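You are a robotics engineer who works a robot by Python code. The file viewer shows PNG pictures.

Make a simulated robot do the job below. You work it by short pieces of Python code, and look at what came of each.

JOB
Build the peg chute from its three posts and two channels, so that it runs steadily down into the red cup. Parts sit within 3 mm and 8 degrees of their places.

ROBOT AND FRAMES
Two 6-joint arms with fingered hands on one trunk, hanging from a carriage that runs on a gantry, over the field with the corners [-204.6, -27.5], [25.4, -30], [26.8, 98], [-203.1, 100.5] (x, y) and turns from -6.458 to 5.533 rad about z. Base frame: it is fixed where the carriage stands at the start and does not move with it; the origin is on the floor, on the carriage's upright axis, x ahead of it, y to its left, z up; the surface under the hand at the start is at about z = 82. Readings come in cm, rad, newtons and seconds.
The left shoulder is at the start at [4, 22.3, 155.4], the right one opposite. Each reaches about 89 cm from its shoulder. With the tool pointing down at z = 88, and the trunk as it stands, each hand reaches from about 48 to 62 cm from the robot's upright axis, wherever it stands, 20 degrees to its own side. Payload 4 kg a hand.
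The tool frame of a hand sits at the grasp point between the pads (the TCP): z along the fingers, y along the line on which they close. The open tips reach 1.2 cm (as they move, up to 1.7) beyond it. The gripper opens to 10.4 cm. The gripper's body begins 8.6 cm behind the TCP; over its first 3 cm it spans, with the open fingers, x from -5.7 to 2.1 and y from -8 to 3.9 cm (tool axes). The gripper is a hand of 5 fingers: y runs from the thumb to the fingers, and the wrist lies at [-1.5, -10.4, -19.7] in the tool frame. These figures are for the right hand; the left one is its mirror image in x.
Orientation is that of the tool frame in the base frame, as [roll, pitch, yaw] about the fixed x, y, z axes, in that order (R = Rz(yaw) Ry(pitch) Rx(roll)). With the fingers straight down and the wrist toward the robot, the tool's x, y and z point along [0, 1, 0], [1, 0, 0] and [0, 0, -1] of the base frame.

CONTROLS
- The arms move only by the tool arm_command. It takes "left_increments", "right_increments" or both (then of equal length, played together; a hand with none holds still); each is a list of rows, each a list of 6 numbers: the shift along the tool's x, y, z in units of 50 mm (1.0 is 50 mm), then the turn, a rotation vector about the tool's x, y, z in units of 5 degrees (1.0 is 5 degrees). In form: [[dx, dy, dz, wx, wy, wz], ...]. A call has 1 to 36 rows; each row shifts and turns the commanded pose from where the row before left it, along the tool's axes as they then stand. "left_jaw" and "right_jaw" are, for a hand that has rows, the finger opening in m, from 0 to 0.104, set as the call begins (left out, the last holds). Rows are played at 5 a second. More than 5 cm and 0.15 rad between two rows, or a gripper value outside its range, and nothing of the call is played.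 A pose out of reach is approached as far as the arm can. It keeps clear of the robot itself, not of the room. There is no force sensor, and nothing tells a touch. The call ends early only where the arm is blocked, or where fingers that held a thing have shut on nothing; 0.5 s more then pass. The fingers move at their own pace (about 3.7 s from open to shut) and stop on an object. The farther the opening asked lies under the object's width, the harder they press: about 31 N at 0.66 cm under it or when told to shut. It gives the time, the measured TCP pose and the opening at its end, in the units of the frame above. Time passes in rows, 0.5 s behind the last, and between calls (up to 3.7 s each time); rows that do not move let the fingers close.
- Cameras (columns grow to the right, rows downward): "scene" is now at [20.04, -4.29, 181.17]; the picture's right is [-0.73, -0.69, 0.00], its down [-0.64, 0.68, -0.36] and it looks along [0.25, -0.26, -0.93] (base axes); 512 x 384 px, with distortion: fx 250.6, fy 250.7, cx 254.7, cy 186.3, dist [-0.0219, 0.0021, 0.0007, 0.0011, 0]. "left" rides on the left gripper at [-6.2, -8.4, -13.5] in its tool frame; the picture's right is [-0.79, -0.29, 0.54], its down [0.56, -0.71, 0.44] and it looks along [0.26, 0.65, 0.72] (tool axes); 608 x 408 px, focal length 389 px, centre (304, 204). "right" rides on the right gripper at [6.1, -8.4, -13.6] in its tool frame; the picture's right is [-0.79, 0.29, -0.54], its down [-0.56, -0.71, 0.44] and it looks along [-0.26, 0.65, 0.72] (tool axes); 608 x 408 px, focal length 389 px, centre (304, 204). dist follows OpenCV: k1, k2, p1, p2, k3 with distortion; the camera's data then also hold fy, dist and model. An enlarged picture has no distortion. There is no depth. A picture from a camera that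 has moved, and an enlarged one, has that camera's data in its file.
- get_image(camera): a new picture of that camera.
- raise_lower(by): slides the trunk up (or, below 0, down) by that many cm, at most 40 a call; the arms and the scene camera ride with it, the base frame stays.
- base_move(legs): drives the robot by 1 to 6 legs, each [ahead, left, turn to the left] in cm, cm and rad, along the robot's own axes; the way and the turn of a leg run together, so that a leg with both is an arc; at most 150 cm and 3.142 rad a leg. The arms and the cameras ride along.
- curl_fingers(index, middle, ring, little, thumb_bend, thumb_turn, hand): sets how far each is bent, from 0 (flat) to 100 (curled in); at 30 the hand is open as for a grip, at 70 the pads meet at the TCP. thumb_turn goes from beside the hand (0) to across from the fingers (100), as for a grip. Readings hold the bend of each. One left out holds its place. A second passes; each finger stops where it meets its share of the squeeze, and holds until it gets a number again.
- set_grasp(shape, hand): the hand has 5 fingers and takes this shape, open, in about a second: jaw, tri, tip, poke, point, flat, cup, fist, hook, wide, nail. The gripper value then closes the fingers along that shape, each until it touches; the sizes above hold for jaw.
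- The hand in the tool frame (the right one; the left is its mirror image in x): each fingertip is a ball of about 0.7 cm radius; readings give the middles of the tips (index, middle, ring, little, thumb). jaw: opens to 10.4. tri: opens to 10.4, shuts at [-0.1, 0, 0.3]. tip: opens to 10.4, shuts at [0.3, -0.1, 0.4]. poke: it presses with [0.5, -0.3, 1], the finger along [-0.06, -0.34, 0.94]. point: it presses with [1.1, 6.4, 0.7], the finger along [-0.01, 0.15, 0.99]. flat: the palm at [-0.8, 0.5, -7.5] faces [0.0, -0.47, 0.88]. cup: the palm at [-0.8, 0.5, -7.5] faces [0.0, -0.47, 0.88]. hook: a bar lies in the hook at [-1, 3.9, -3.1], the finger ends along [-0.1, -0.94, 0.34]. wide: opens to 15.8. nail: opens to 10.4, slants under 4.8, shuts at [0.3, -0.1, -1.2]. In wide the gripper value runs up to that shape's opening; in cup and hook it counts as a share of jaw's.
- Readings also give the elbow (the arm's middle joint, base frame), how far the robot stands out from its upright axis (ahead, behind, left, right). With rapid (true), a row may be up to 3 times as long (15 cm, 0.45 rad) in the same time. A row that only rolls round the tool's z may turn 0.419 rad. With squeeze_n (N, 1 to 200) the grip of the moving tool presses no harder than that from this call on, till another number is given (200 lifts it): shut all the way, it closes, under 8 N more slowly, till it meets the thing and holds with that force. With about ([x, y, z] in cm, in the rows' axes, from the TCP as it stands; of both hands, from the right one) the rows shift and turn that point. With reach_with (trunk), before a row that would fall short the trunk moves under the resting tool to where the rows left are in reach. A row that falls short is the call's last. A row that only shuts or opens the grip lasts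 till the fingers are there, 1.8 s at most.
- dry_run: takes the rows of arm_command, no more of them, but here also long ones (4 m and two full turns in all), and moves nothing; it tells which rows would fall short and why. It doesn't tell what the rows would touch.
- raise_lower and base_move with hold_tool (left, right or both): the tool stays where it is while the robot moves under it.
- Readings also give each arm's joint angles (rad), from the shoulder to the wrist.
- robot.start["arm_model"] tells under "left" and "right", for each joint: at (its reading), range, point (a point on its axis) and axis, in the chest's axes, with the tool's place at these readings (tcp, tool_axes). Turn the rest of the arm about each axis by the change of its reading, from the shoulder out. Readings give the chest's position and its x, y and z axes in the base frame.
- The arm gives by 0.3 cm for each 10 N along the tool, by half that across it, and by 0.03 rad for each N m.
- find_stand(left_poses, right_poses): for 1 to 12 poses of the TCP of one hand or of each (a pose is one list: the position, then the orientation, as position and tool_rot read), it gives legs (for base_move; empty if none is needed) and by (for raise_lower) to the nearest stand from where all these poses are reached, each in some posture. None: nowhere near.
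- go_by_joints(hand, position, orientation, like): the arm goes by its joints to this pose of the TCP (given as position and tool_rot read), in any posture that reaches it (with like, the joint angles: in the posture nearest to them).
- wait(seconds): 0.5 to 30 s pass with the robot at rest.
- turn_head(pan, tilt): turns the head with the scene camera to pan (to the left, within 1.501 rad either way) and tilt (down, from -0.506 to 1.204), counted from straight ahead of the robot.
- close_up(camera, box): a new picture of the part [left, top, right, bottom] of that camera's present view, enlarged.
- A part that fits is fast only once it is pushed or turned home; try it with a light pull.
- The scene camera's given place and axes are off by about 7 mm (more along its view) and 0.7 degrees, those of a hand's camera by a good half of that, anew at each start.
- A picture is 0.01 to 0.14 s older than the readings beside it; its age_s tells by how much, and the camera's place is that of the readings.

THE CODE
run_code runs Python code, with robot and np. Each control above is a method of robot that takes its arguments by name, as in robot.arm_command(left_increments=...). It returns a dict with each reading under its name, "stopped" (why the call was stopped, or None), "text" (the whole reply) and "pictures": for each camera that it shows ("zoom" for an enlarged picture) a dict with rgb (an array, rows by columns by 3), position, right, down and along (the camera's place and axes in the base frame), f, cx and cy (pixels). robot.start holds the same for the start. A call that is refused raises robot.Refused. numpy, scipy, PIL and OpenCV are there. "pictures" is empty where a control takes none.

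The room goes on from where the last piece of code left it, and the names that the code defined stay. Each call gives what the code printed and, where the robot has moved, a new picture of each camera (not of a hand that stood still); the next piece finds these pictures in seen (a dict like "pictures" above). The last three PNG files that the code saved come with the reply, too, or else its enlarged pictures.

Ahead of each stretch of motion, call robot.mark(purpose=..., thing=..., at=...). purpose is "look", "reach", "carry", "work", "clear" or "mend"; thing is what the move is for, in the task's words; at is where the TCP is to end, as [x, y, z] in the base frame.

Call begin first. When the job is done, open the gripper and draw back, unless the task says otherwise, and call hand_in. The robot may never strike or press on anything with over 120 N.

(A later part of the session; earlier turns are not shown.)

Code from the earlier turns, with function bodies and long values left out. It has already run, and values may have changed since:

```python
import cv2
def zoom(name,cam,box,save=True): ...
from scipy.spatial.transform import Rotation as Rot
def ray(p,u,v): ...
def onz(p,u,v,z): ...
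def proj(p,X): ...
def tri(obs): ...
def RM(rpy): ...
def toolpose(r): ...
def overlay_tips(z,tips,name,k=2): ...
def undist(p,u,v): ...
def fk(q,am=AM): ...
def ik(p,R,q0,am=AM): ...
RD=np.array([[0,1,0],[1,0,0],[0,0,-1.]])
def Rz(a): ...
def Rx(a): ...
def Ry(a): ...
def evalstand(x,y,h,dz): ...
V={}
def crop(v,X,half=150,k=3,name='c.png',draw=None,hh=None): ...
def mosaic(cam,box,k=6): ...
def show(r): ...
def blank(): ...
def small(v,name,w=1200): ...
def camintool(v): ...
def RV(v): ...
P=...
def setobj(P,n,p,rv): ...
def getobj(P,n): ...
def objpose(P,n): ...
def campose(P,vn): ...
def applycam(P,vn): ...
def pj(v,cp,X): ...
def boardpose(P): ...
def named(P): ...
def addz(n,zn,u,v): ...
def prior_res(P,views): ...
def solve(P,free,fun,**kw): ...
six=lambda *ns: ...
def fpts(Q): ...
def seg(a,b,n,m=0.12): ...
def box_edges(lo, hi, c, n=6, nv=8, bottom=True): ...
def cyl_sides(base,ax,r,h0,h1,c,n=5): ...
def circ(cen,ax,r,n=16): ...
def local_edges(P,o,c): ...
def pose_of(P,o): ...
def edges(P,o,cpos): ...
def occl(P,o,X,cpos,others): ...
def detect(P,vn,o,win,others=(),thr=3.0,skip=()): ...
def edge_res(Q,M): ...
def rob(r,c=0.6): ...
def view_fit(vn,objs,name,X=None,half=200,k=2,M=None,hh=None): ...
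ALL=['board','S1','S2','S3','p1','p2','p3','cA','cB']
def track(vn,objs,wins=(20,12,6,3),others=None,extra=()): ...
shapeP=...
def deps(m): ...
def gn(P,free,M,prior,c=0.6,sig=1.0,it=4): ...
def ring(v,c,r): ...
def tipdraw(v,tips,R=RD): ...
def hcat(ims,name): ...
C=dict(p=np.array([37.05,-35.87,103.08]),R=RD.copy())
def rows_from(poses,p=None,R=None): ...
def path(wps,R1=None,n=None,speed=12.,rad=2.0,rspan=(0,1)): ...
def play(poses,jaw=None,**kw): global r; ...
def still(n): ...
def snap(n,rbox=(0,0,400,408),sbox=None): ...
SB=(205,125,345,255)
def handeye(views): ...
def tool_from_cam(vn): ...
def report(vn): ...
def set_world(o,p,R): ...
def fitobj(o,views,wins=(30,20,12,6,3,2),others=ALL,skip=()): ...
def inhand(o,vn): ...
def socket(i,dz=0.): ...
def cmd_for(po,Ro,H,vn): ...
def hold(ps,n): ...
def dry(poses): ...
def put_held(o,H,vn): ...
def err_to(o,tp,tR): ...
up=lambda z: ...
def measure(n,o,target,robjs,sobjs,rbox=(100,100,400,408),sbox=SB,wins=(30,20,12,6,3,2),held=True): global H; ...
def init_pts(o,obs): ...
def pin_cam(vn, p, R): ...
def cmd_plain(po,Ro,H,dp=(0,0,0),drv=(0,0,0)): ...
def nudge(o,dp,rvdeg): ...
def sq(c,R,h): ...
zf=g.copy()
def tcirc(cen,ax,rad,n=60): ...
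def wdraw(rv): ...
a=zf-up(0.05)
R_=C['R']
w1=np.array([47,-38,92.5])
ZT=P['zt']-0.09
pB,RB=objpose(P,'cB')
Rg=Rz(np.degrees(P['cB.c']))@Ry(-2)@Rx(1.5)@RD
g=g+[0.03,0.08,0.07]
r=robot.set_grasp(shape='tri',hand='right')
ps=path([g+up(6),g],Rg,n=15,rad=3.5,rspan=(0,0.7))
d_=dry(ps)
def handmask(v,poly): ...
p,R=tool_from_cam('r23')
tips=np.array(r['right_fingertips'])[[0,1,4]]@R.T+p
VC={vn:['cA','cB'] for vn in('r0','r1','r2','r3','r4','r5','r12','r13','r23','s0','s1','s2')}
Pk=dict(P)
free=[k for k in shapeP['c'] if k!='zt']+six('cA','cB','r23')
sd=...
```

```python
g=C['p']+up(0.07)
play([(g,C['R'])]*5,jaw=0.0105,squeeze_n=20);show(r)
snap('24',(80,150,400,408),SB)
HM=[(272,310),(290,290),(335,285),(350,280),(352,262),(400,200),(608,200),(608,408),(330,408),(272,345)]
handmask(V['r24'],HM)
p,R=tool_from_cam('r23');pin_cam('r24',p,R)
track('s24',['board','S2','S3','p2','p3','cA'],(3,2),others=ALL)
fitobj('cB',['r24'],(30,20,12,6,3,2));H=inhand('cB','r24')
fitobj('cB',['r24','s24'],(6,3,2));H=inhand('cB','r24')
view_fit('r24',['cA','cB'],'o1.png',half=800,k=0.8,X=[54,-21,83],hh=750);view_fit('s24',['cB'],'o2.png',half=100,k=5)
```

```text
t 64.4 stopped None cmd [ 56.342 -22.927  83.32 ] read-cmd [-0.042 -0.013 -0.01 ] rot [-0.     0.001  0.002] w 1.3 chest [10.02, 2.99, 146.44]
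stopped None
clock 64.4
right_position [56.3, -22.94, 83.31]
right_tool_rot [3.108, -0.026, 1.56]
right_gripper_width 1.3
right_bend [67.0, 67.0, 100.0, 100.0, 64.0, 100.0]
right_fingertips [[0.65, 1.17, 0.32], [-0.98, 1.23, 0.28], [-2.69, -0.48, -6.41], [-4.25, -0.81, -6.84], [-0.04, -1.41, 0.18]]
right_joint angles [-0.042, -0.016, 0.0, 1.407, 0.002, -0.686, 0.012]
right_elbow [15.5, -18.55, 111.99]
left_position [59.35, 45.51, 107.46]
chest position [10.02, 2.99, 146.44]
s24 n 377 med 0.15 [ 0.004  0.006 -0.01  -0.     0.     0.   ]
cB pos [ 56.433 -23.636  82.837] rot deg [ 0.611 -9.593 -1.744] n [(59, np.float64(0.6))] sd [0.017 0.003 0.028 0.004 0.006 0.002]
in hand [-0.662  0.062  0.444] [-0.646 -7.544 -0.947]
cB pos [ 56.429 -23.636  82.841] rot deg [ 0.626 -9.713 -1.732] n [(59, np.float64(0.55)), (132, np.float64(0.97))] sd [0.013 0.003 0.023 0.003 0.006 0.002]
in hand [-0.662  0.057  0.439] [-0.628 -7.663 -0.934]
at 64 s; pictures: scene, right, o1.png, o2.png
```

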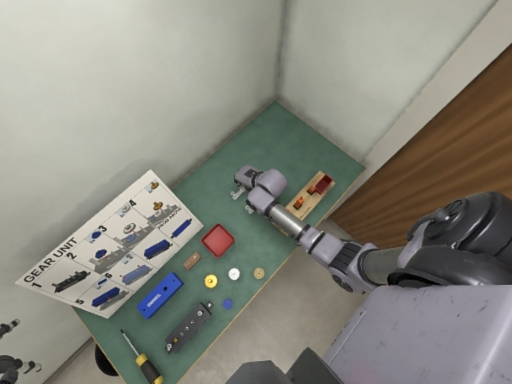

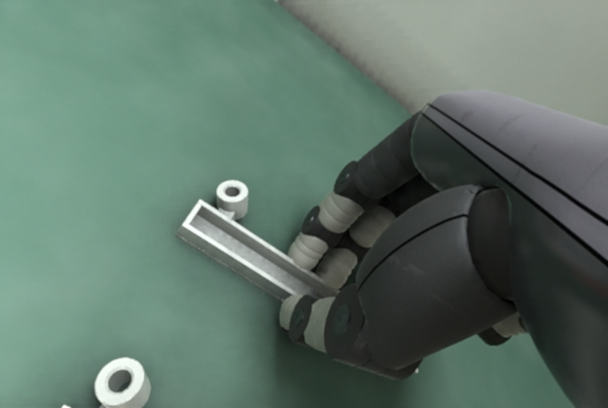

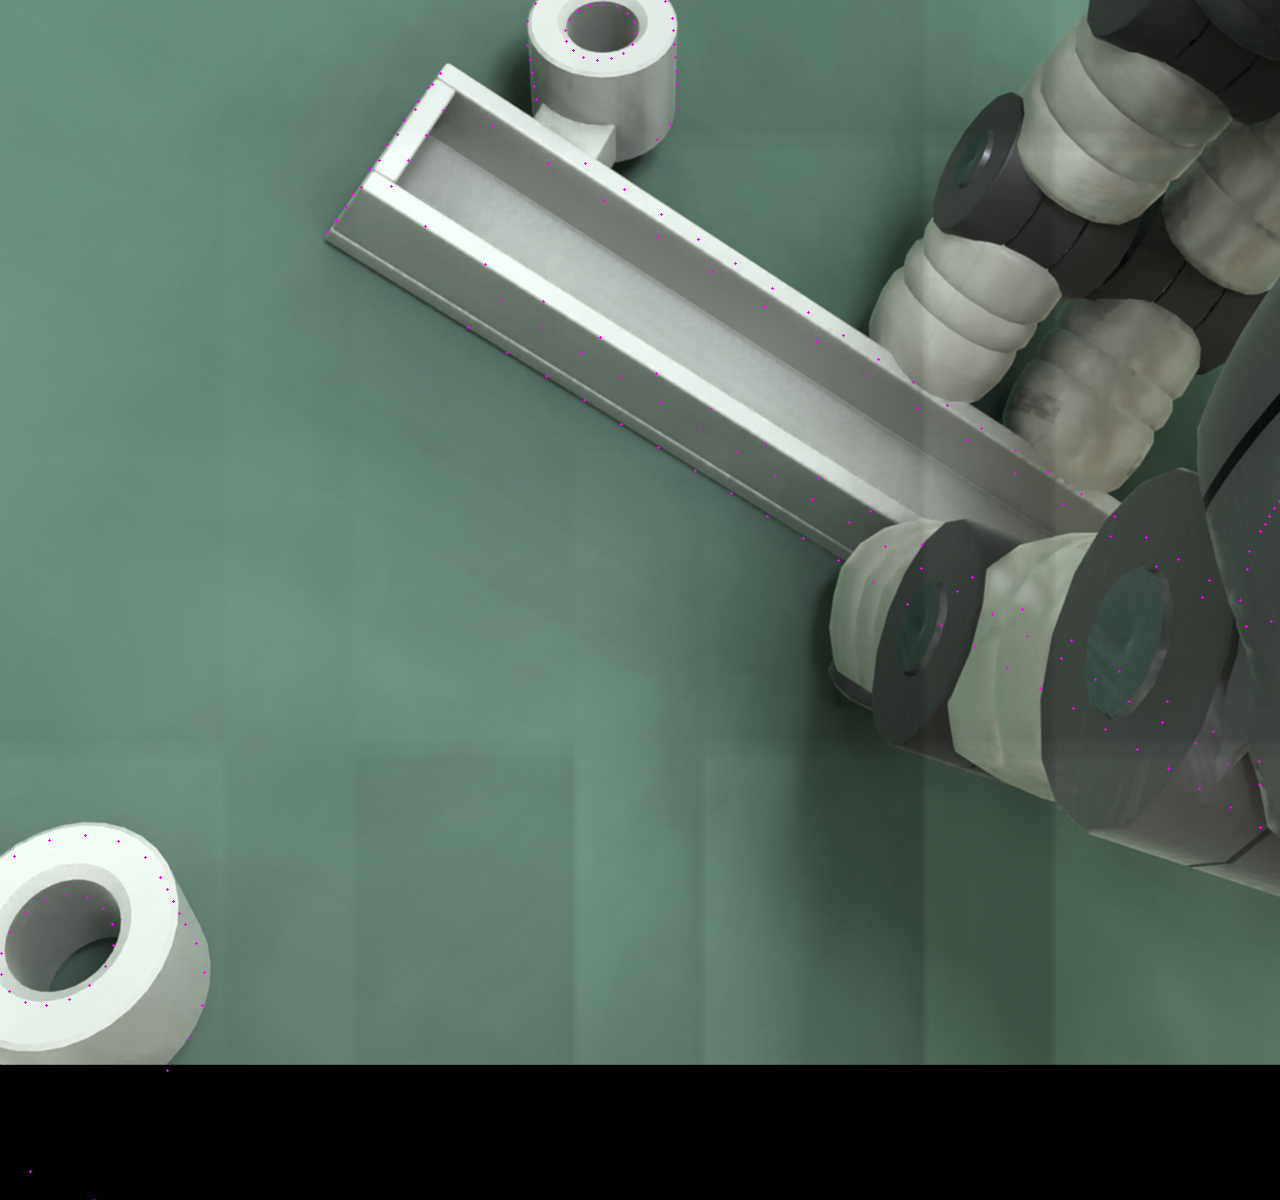

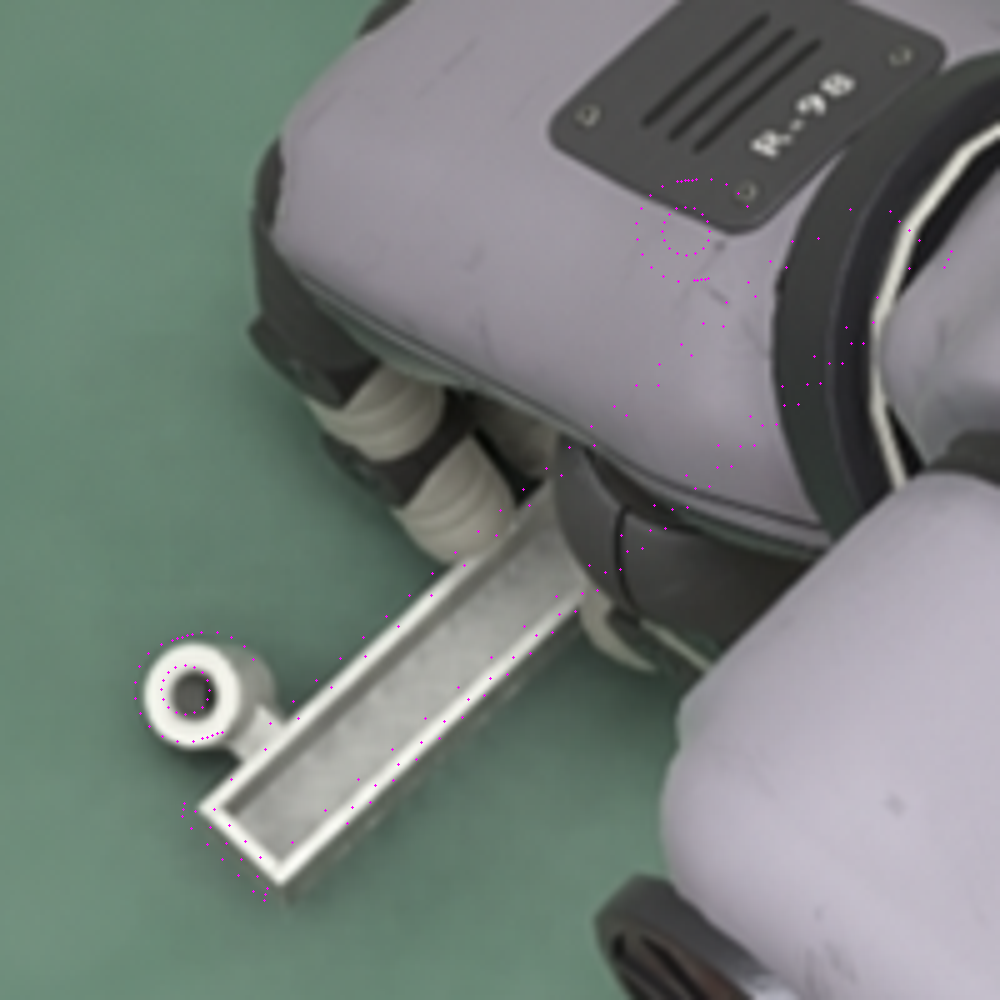

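```python
rng=np.random.default_rng(0)
def score(o,views,others=ALL):
    sc=[]
    for vn in views:
        m=detect(P,vn,o,2 if vn[0]=='r' else 1.2,others)
        sc.append(0 if m is None else float(np.exp(-0.5*(edge_res(P,[m])[0]/(0.8 if vn[0]=='r' else 0.35))**2).sum()))
    return sc
def multifit(o,views,N=40,st=0.15,sr=2.0,others=ALL,pivot=(0,0,0)):
    p0,R0=objpose(P,o);res=[];pv=np.array(pivot,float)
    for i in range(N):
        Rn=RV(np.radians(rng.normal(size=3)*sr*(i>0)))@R0
        set_world(o,p0+R0@pv-Rn@pv+rng.normal(size=3)*st*(i>0),Rn)
        try:
            for win in(16,10,6,3,2):
                x0=np.array([P[k] for k in six(o)])
                M=[m for m in(detect(P,vn,o,win if vn[0]=='r' else max(1.2,win/6),others) for vn in views) if m]
                gn(P,six(o),M,lambda Q:(np.array([Q[k] for k in six(o)])-x0)/[.1,.1,.1,.03,.03,.03]*max(1,win/3),c=max(0.5,win/4),it=2)
            res.append((sum(score(o,views,others)),[P[k] for k in six(o)]))
        except Exception as e: pass
    res.sort(key=lambda a:-a[0]);print('scores',[round(a[0]) for a in res[:10]])
    P.update(zip(six(o),res[0][1]));return fitobj(o,views,(4,3,2,2),others)
P.update({k:Pk[k] for k in six('cB')})
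setobj(P,'r24',[0,0,0],[0,0,0]);track('r24',['cA'],(30,20,12,6,3),others=ALL);report('r24')
multifit('cB',['r24'],pivot=(0,4,0));H=inhand('cB','r24')
view_fit('r24',['cA','cB'],'o1.png',half=800,k=0.8,X=[54,-21,83],hh=750);view_fit('s24',['cB'],'o2.png',half=100,k=5)
```

```text
r24 n 40 med 0.71 [ 0.051 -0.06  -0.105  0.     0.    -0.   ]
r24 tool by camera [ 56.305 -23.01   83.158] - cmd [-0.038 -0.083 -0.162] [-0.001  0.001  0.001]
scores [95, 95, 95, 90, 81, 81, 81, 55, 46, 41]
cB pos [ 56.208 -23.645  83.272] rot deg [ 0.243  0.866 -1.467] n [(108, np.float64(0.23))] sd [0.011 0.002 0.018 0.002 0.003 0.001]
in hand [-0.634 -0.085 -0.133] [-1.211  2.785 -0.783]
at 64 s; pictures: o1.png, o2.png
```

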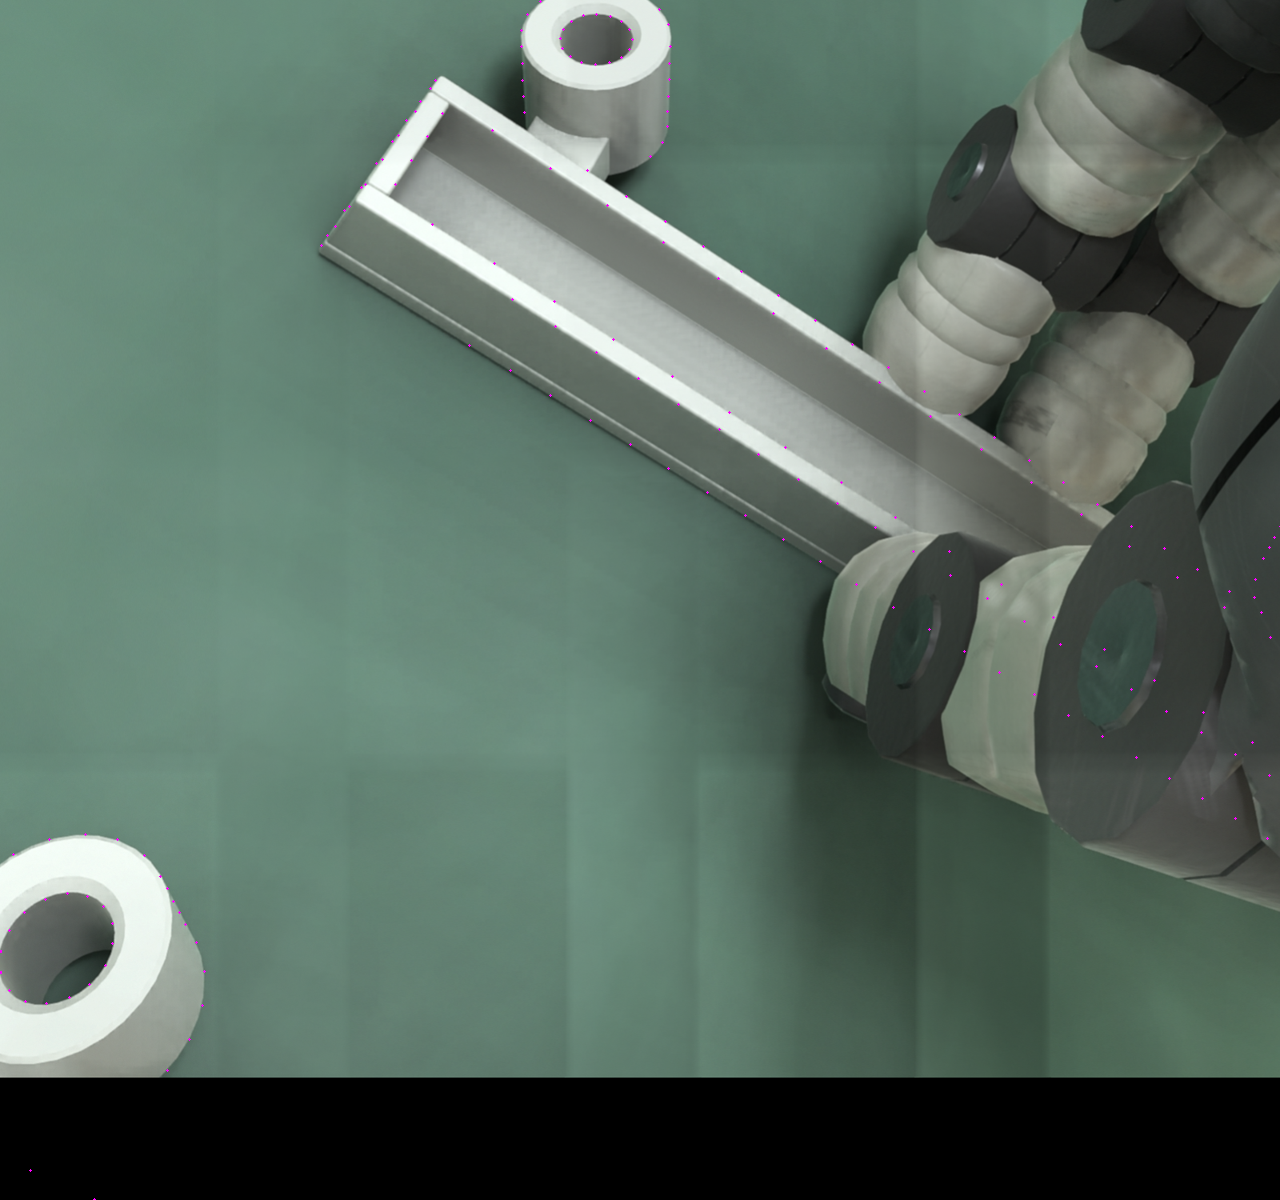

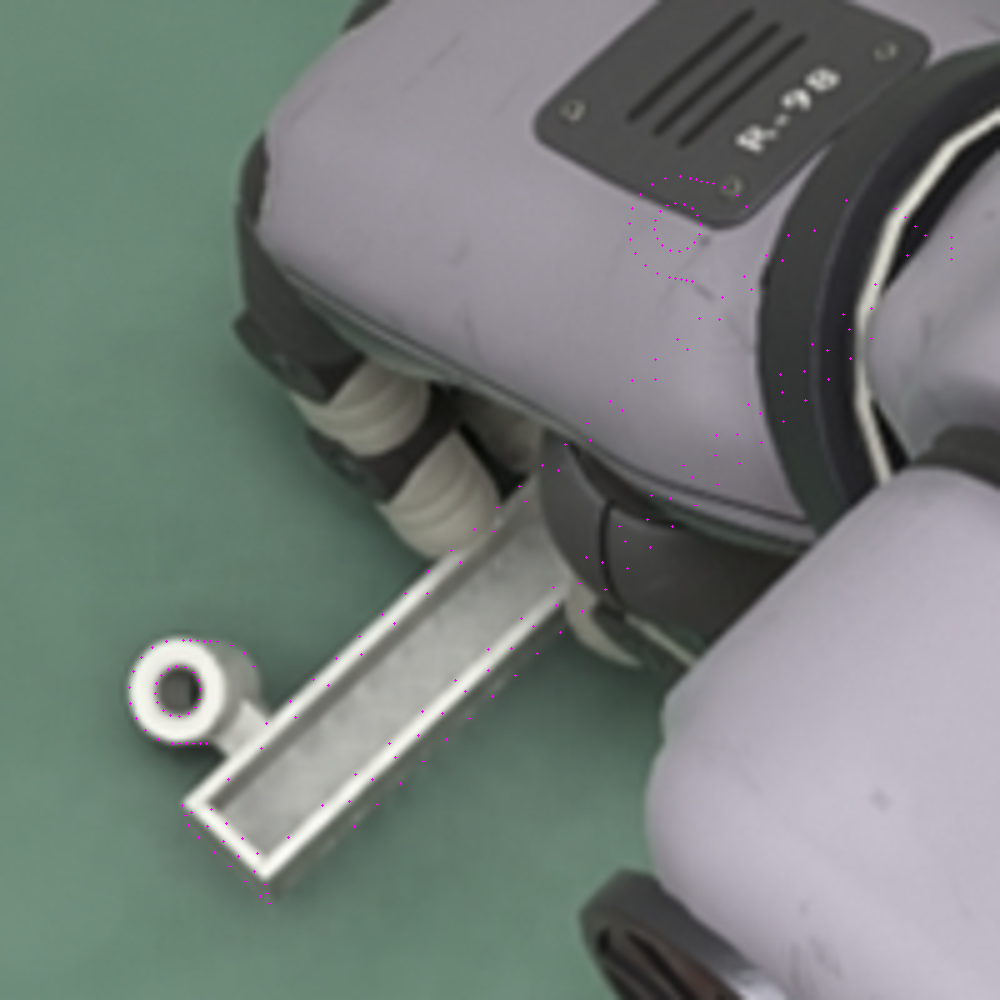

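```python
EA=np.degrees(np.arctan(0.5))
def eye_local(k):
    ax=np.array([0,np.sin(np.radians(EA)),np.cos(np.radians(EA))]);return np.array([P['ex'],P[f'e{k}'],P['ez']])-1.174*ax
def post_top(i,extra=0.):
    p,R=objpose(P,f'p{i}');return p+R@[0,0,P[f'h{i}']+extra]
def seats(which): return (post_top(2),post_top(3)) if which=='lo' else (post_top(1),post_top(2,1.2))
def chan_target(which,dz=0.):
    a,b=seats(which);d=a-b
    R=Rz(np.degrees(np.arctan2(-d[0],d[1])))@Rx(EA)
    return (a+b)/2-R@(eye_local(1)+eye_local(2))/2+up(dz),R
def eyes_err(o,which):
    p,R=objpose(P,o)
    for k,s_ in zip((1,2),seats(which)): print('eye',k,'- seat',p+R@eye_local(k)-s_)
    print('rot',np.degrees(Rot.from_matrix(R@chan_target(which)[1].T).as_rotvec()))
print(seats('lo'),seats('up'))
g,Rg=cmd_plain(*chan_target('lo',3.2),H,dp=(0.0,-0.1,-0.05))
robot.mark(purpose='carry',thing='lower channel',at=(g-up(3.2)).tolist())
ps=path([C['p']+up(6),g+[9,0,2.2],g+up(2.2),g],Rg,n=20,rad=[4,4,1.5],rspan=(0.22,0.75))
d_=dry(ps);print(d_,g)
if d_.startswith('every'):
    play(ps);show(r)
    snap('25',(60,60,440,408),SB);small(V['r25'],'o1.png');small(V['s25'],'o2.png')
```

```text
(array([ 36.884, -31.375,  91.056]), array([ 36.807, -39.366,  87.042])) (array([ 37.018, -23.41 ,  96.266]), array([ 36.885, -31.375,  92.256]))
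every row is in reach [ 35.183 -35.184  92.947]
t 68.9 stopped None cmd [ 35.183 -35.184  92.947] read-cmd [-0.003 -0.066  0.023] rot [-0.002  0.001 -0.001] w 1.05 chest [10.02, 2.99, 146.44]
stopped None
clock 68.9
right_position [35.18, -35.25, 92.97]
right_tool_rot [3.087, -0.482, 1.576]
right_gripper_width 1.05
right_bend [66.0, 67.0, 99.0, 99.0, 65.0, 100.0]
right_fingertips [[0.65, 1.18, 0.43], [-0.96, 1.16, 0.35], [-2.69, -0.73, -6.07], [-4.17, -0.92, -6.58], [-0.12, -1.47, 0.37]]
right_joint angles [-0.888, 0.953, 0.0, 1.972, 1.203, -0.161, 0.087]
right_elbow [0.38, -47.18, 131.43]
left_position [59.35, 45.5, 107.45]
chest position [10.02, 2.99, 146.44]
at 69 s; pictures: scene, right, o1.png, o2.png
```

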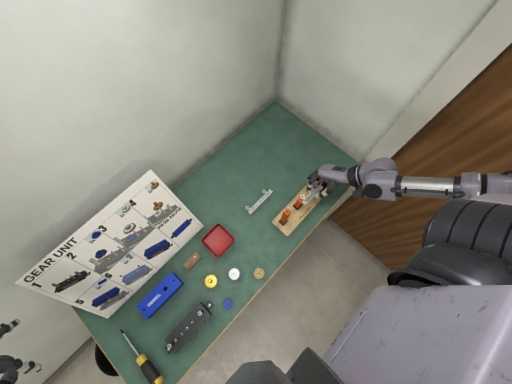

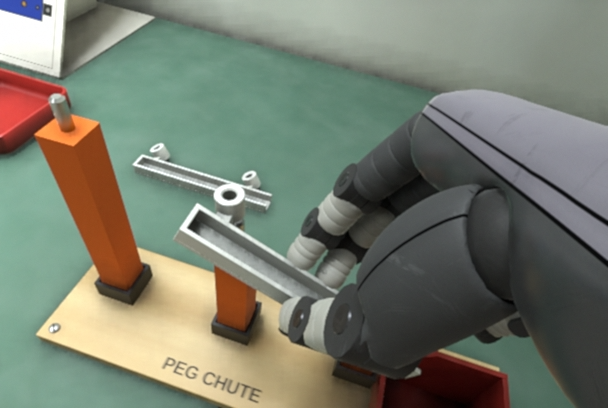

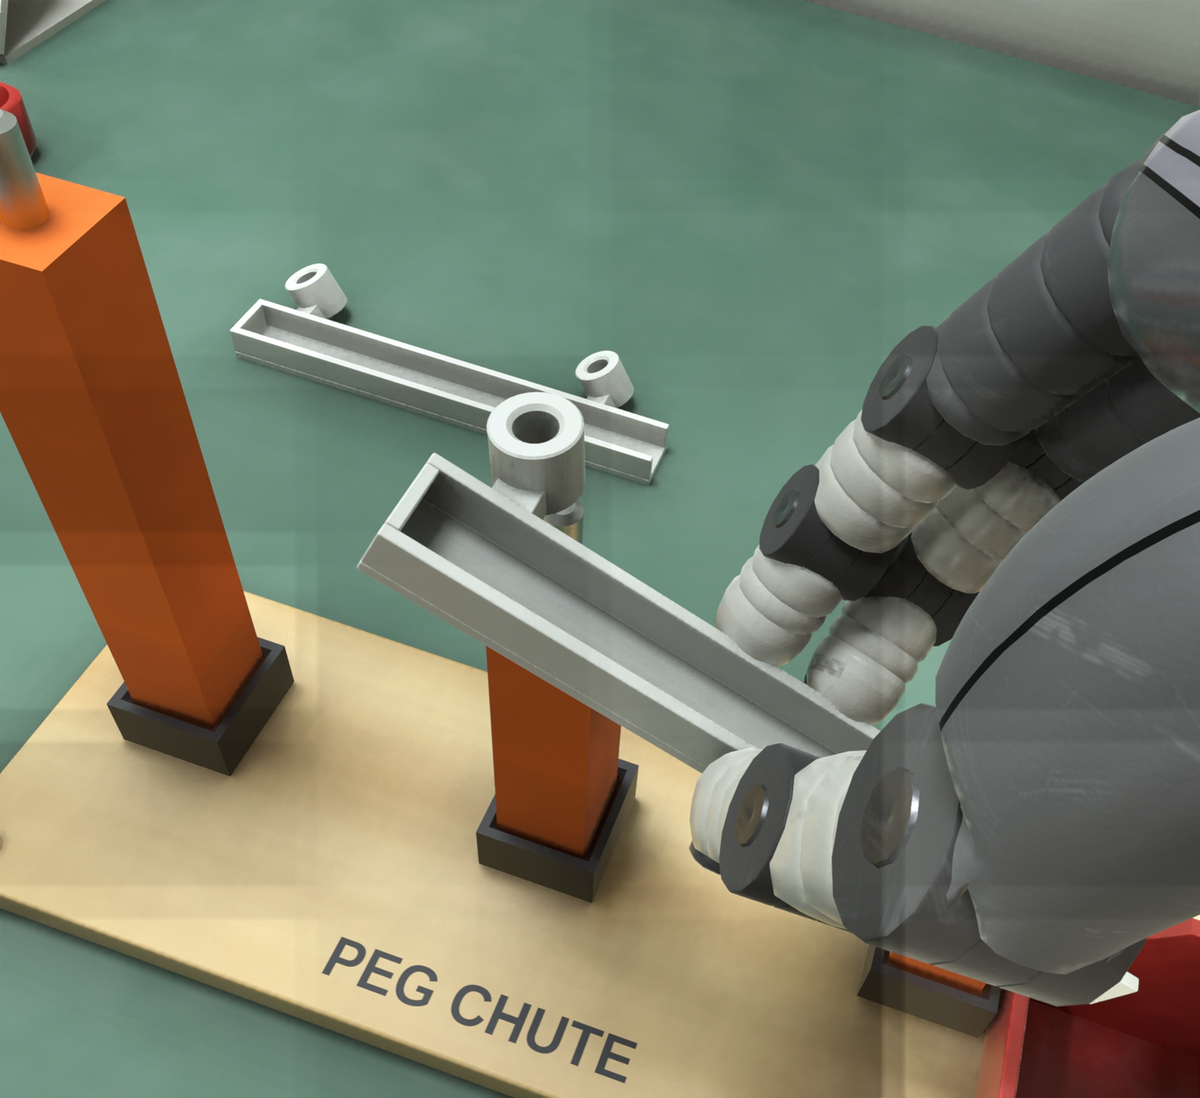

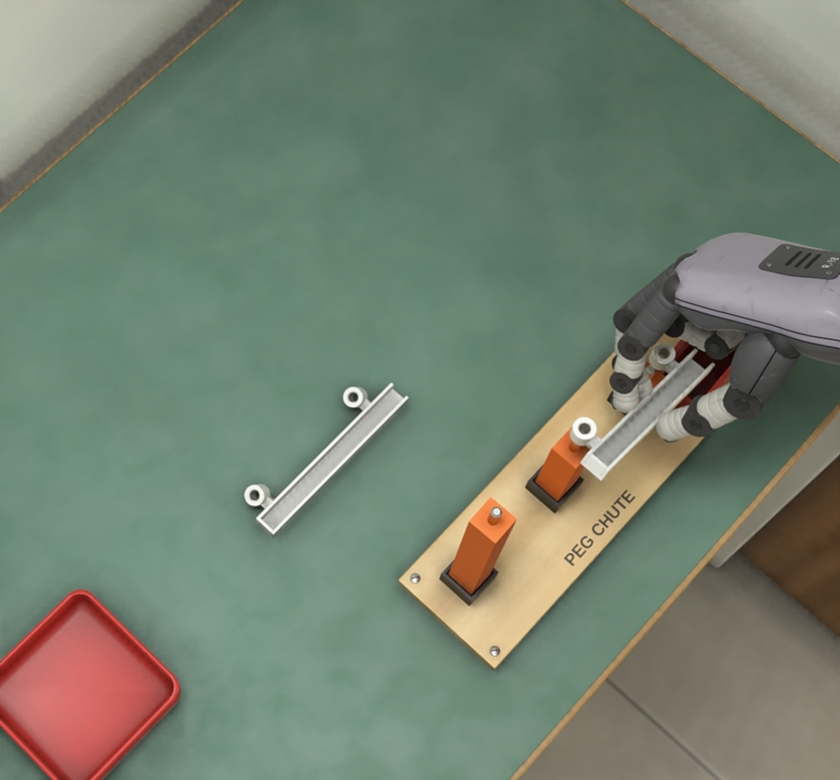

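```python
HM=[(276,310),(290,293),(335,292),(350,280),(352,262),(400,200),(608,200),(608,340),(440,352),(403,378),(380,378),(330,360),(276,335)]
RO=['board','S1','S2','S3','p1','p2','cA'];SO=['board','S1','S2','p1','p2','cA']
def measure_ch(n,o,which,new=True,N=25,RO_=None,SO_=None):
    global H
    if new: snap(n,(20,60,440,408),SB)
    rv,sv='r'+n,'s'+n
    handmask(V[rv],HM);put_held(o,H,rv)
    track(rv,RO_ or RO,others=ALL);track(sv,SO_ or SO,(3,2),others=ALL);report(rv)
    put_held(o,H,rv);multifit(o,[rv,sv],N=N);H=inhand(o,rv);eyes_err(o,which);V[rv]['obj']=(o,objpose(P,o))
    view_fit(rv,[o,'p1','p2'],'o1.png',half=750,k=0.9,hh=650,X=objpose(P,o)[0]);view_fit(sv,[o,'p1','p2','p3'],'o2.png',half=100,k=5,X=objpose(P,o)[0])
measure_ch('25','cB','lo',new=False)
```

```text
r25 n 227 med 0.38 [-0.109  0.033 -0.03   0.003  0.002  0.001]
s25 n 499 med 0.11 [ 0.005  0.01  -0.005 -0.     0.     0.   ]
r25 tool by camera [ 35.049 -35.063  92.937] - cmd [-0.134  0.122 -0.009] [-0.005  0.    -0.003]
scores [143, 124, 113, 113, 99, 93, 90, 83, 80, 79]
cB pos [ 34.942 -35.737  92.871] rot deg [24.23   3.429 -0.298] n [(52, np.float64(0.56)), (211, np.float64(0.31))] sd [0.004 0.004 0.008 0.002 0.003 0.001]
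in hand [-0.629 -0.095 -0.257] [-3.26   6.404 -1.182]
eye 1 - seat [-0.154  0.256  3.053]
eye 2 - seat [-0.235  0.102  3.407]
rot [-2.32   3.452  1.066]
at 69 s; pictures: o1.png, o2.png
```

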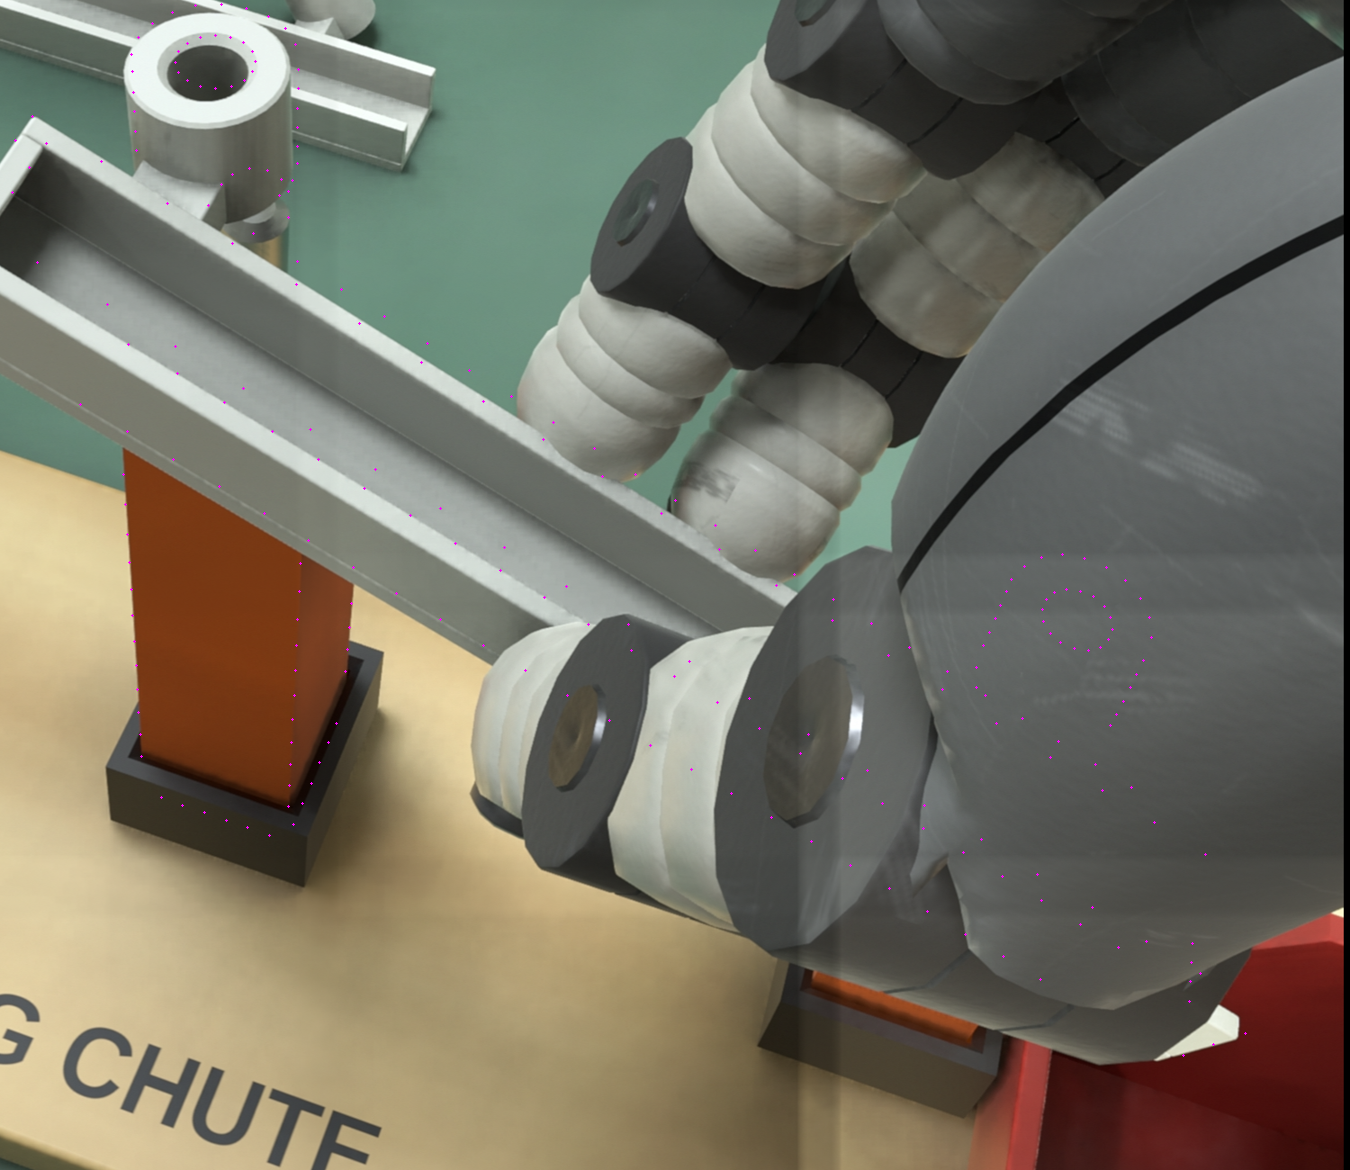

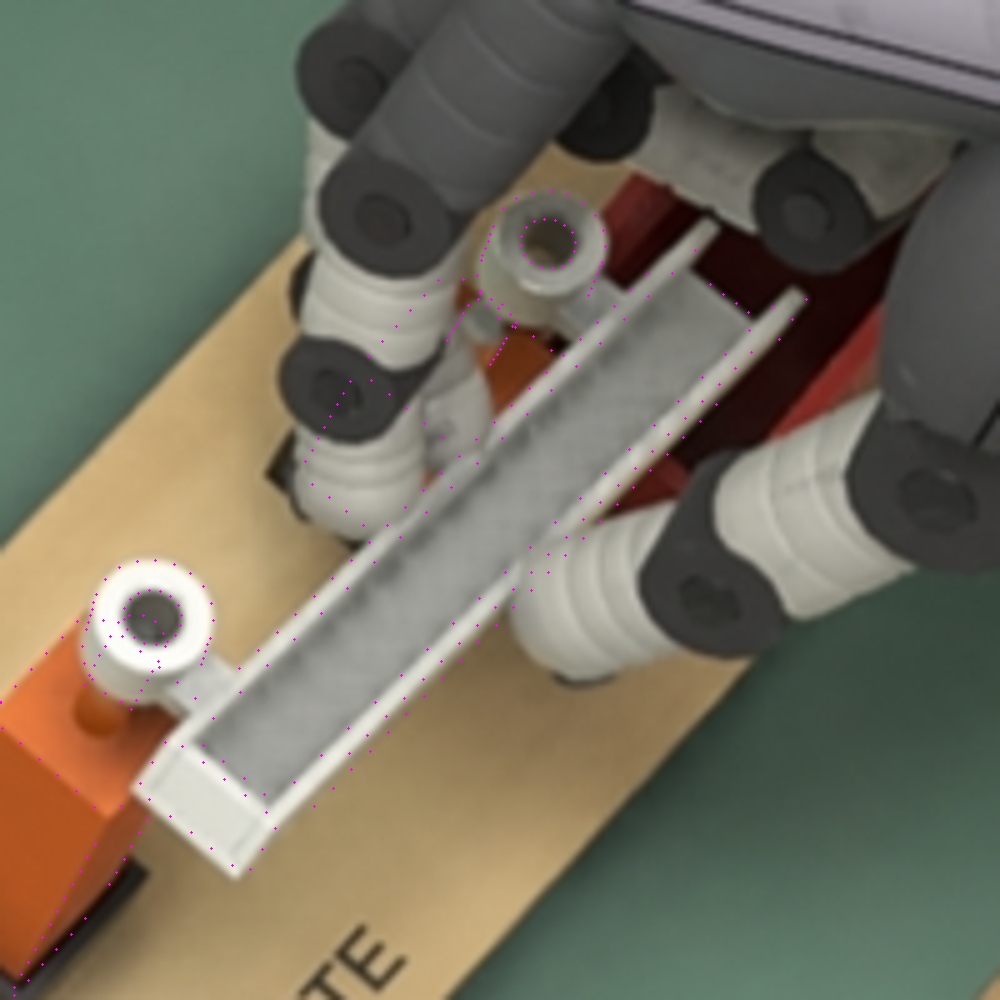

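```python
k=V['r25']['rgb'].shape[1]/1200
_,ob=crop(V['s25'],objpose(P,'cB')[0],100,5,None)
obs=[('r25',n,u*k,v*k) for n,u,v in(('B1',536,425),('Bc1',434,452),('Bc2',378,533),('Bb2',357,567))]+[('s25',n,ob[0]+u/5-.4,ob[1]+v/5-.4) for n,u,v in(('B1',153,616),('B2',549,242),('Bc3',705,217),('Bc4',808,299))]
init_pts('cB',obs);eyes_err('cB','lo')
multifit('cB',['r25','s25'],N=20,st=0.05,sr=1);H=inhand('cB','r25');eyes_err('cB','lo')
def views_ch(n,o):
    view_fit('r'+n,[o,'p1','p2'],'o1.png',half=850,k=0.8,hh=680,X=objpose(P,o)[0]+[0,0.5,0.3]);view_fit('s'+n,[o,'p1','p2','p3'],'o2.png',half=100,k=5,X=objpose(P,o)[0])
views_ch('25','cB')
```

```text
eye 1 - seat [-0.112  0.3    2.919]
eye 2 - seat [-0.209  0.096  3.386]
rot [-3.153  0.748 -0.336]
scores [165, 148, 145, 145, 143, 142, 139, 139, 138, 136]
cB pos [ 34.962 -35.619  92.623] rot deg [23.818 -0.63  -1.266] n [(101, np.float64(0.38)), (184, np.float64(0.39))] sd [0.005 0.004 0.008 0.002 0.003 0.001]
in hand [-0.638 -0.089  0.018] [-3.669  2.457 -1.182]
eye 1 - seat [-0.075  0.33   2.882]
eye 2 - seat [-0.175  0.152  3.288]
rot [-2.741 -0.057 -0.736]
at 69 s; pictures: o1.png, o2.png
```

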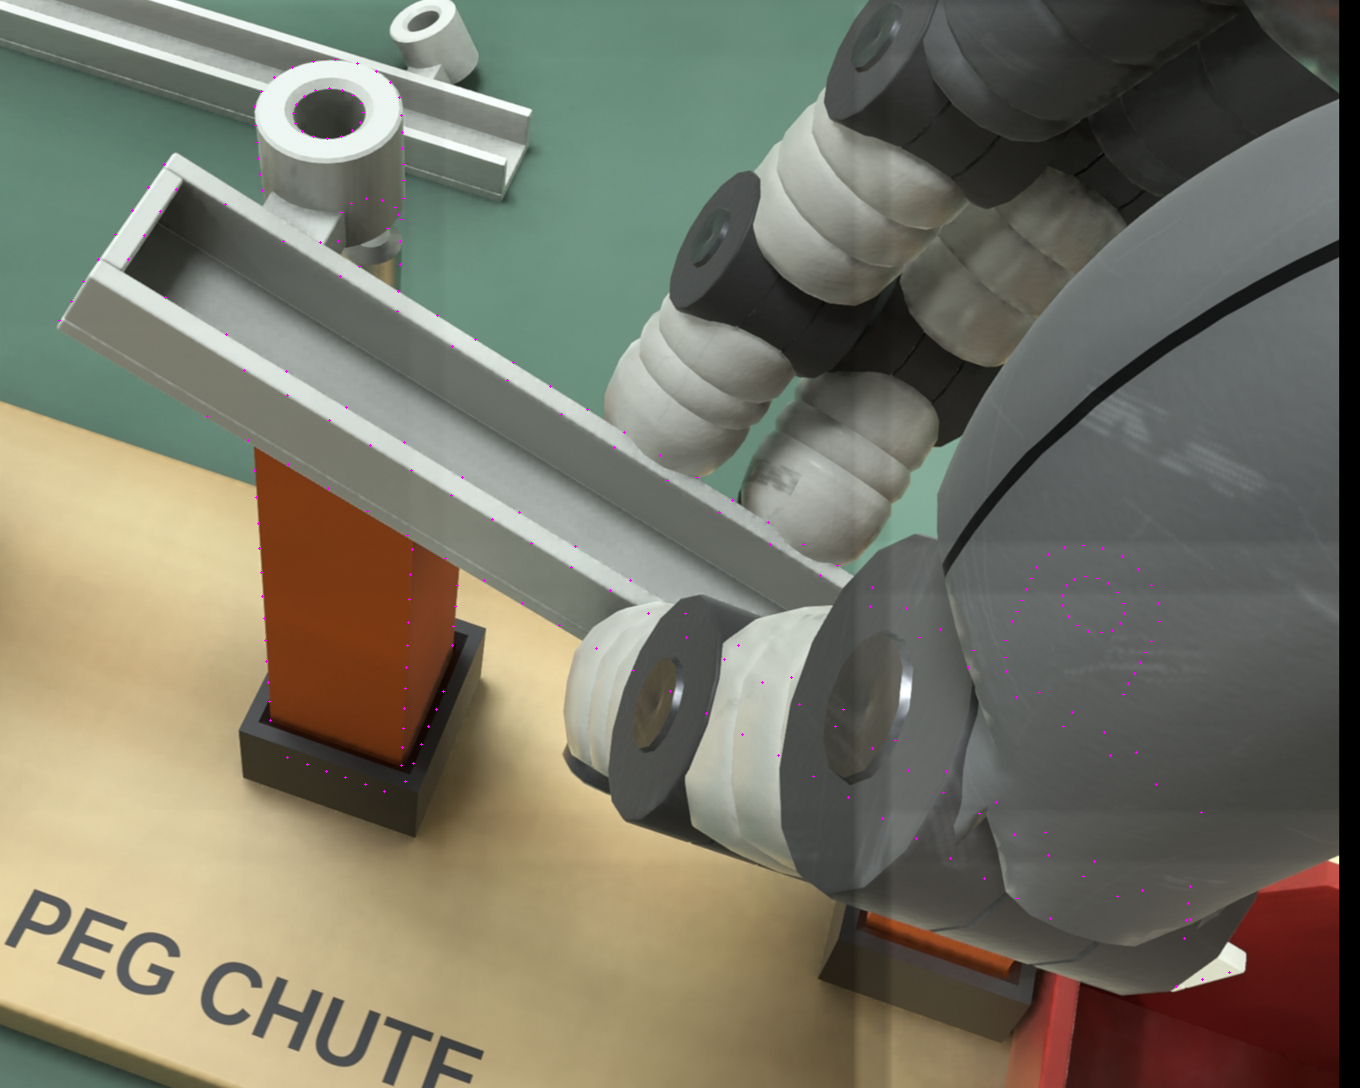

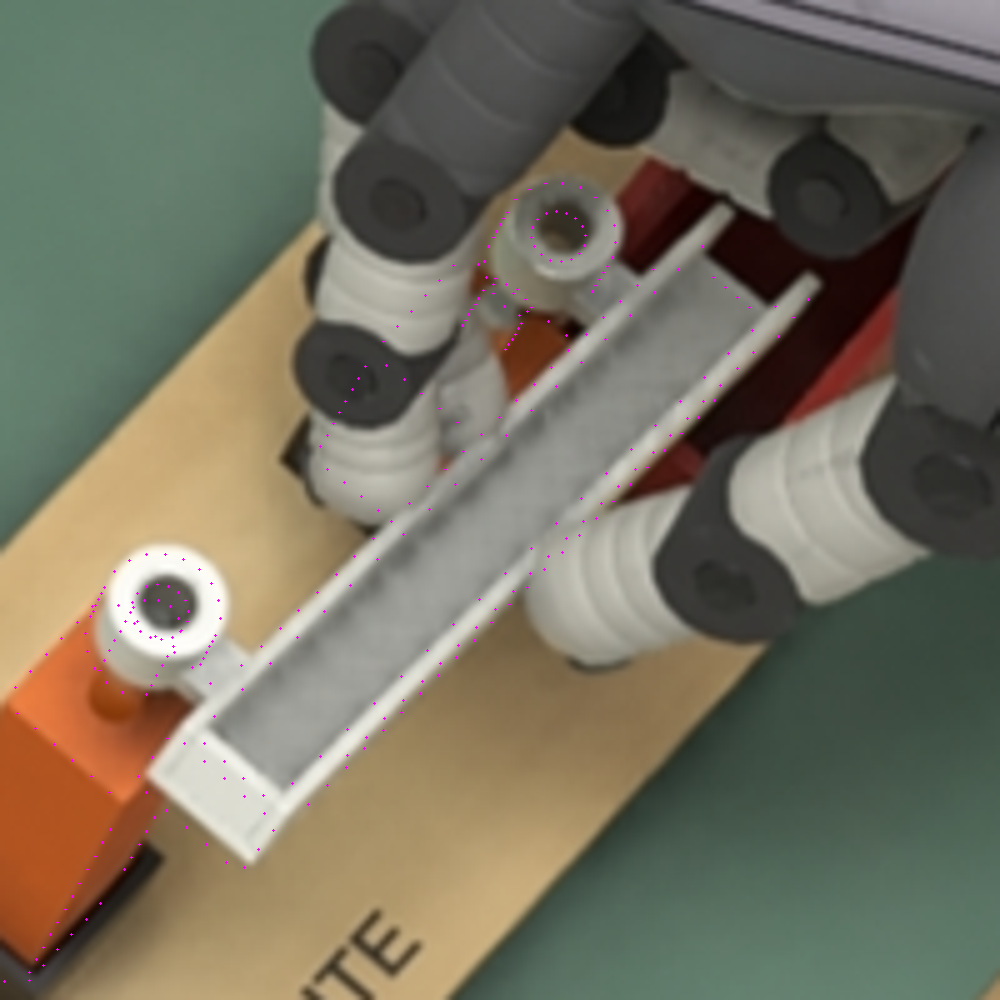

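```python
gi=robot.get_image(camera='right');print(gi['text'],gi['pictures']['right']['age_s'],gi.keys())
measure_ch('26','cB','lo')
views_ch('26','cB')
view_fit('r26',RO+['cB'],'o3.png',half=1100,k=0.62,hh=950,X=[37,-31,89])
```

```text
taken 0.035 dict_keys(['stopped', 'text', 'taken', 'pictures'])
r26 n 239 med 0.42 [-0.109  0.047 -0.034  0.003  0.002  0.001]
s26 n 497 med 0.11 [ 0.005  0.01  -0.004 -0.     0.     0.   ]
r26 tool by camera [ 35.039 -35.067  92.932] - cmd [-0.144  0.118 -0.014] [-0.005  0.    -0.004]
scores [142, 138, 135, 130, 117, 102, 100, 99, 77, 76]
cB pos [ 34.942 -35.706  92.893] rot deg [23.948  2.872 -0.42 ] n [(42, np.float64(0.51)), (211, np.float64(0.33))] sd [0.005 0.005 0.009 0.002 0.003 0.001]
in hand [-0.585 -0.085 -0.265] [-3.564  5.884 -1.143]
eye 1 - seat [-0.147  0.287  3.067]
eye 2 - seat [-0.228  0.115  3.461]
rot [-2.608  2.967  0.829]
at 69 s; pictures: o1.png, o2.png, o3.png
```

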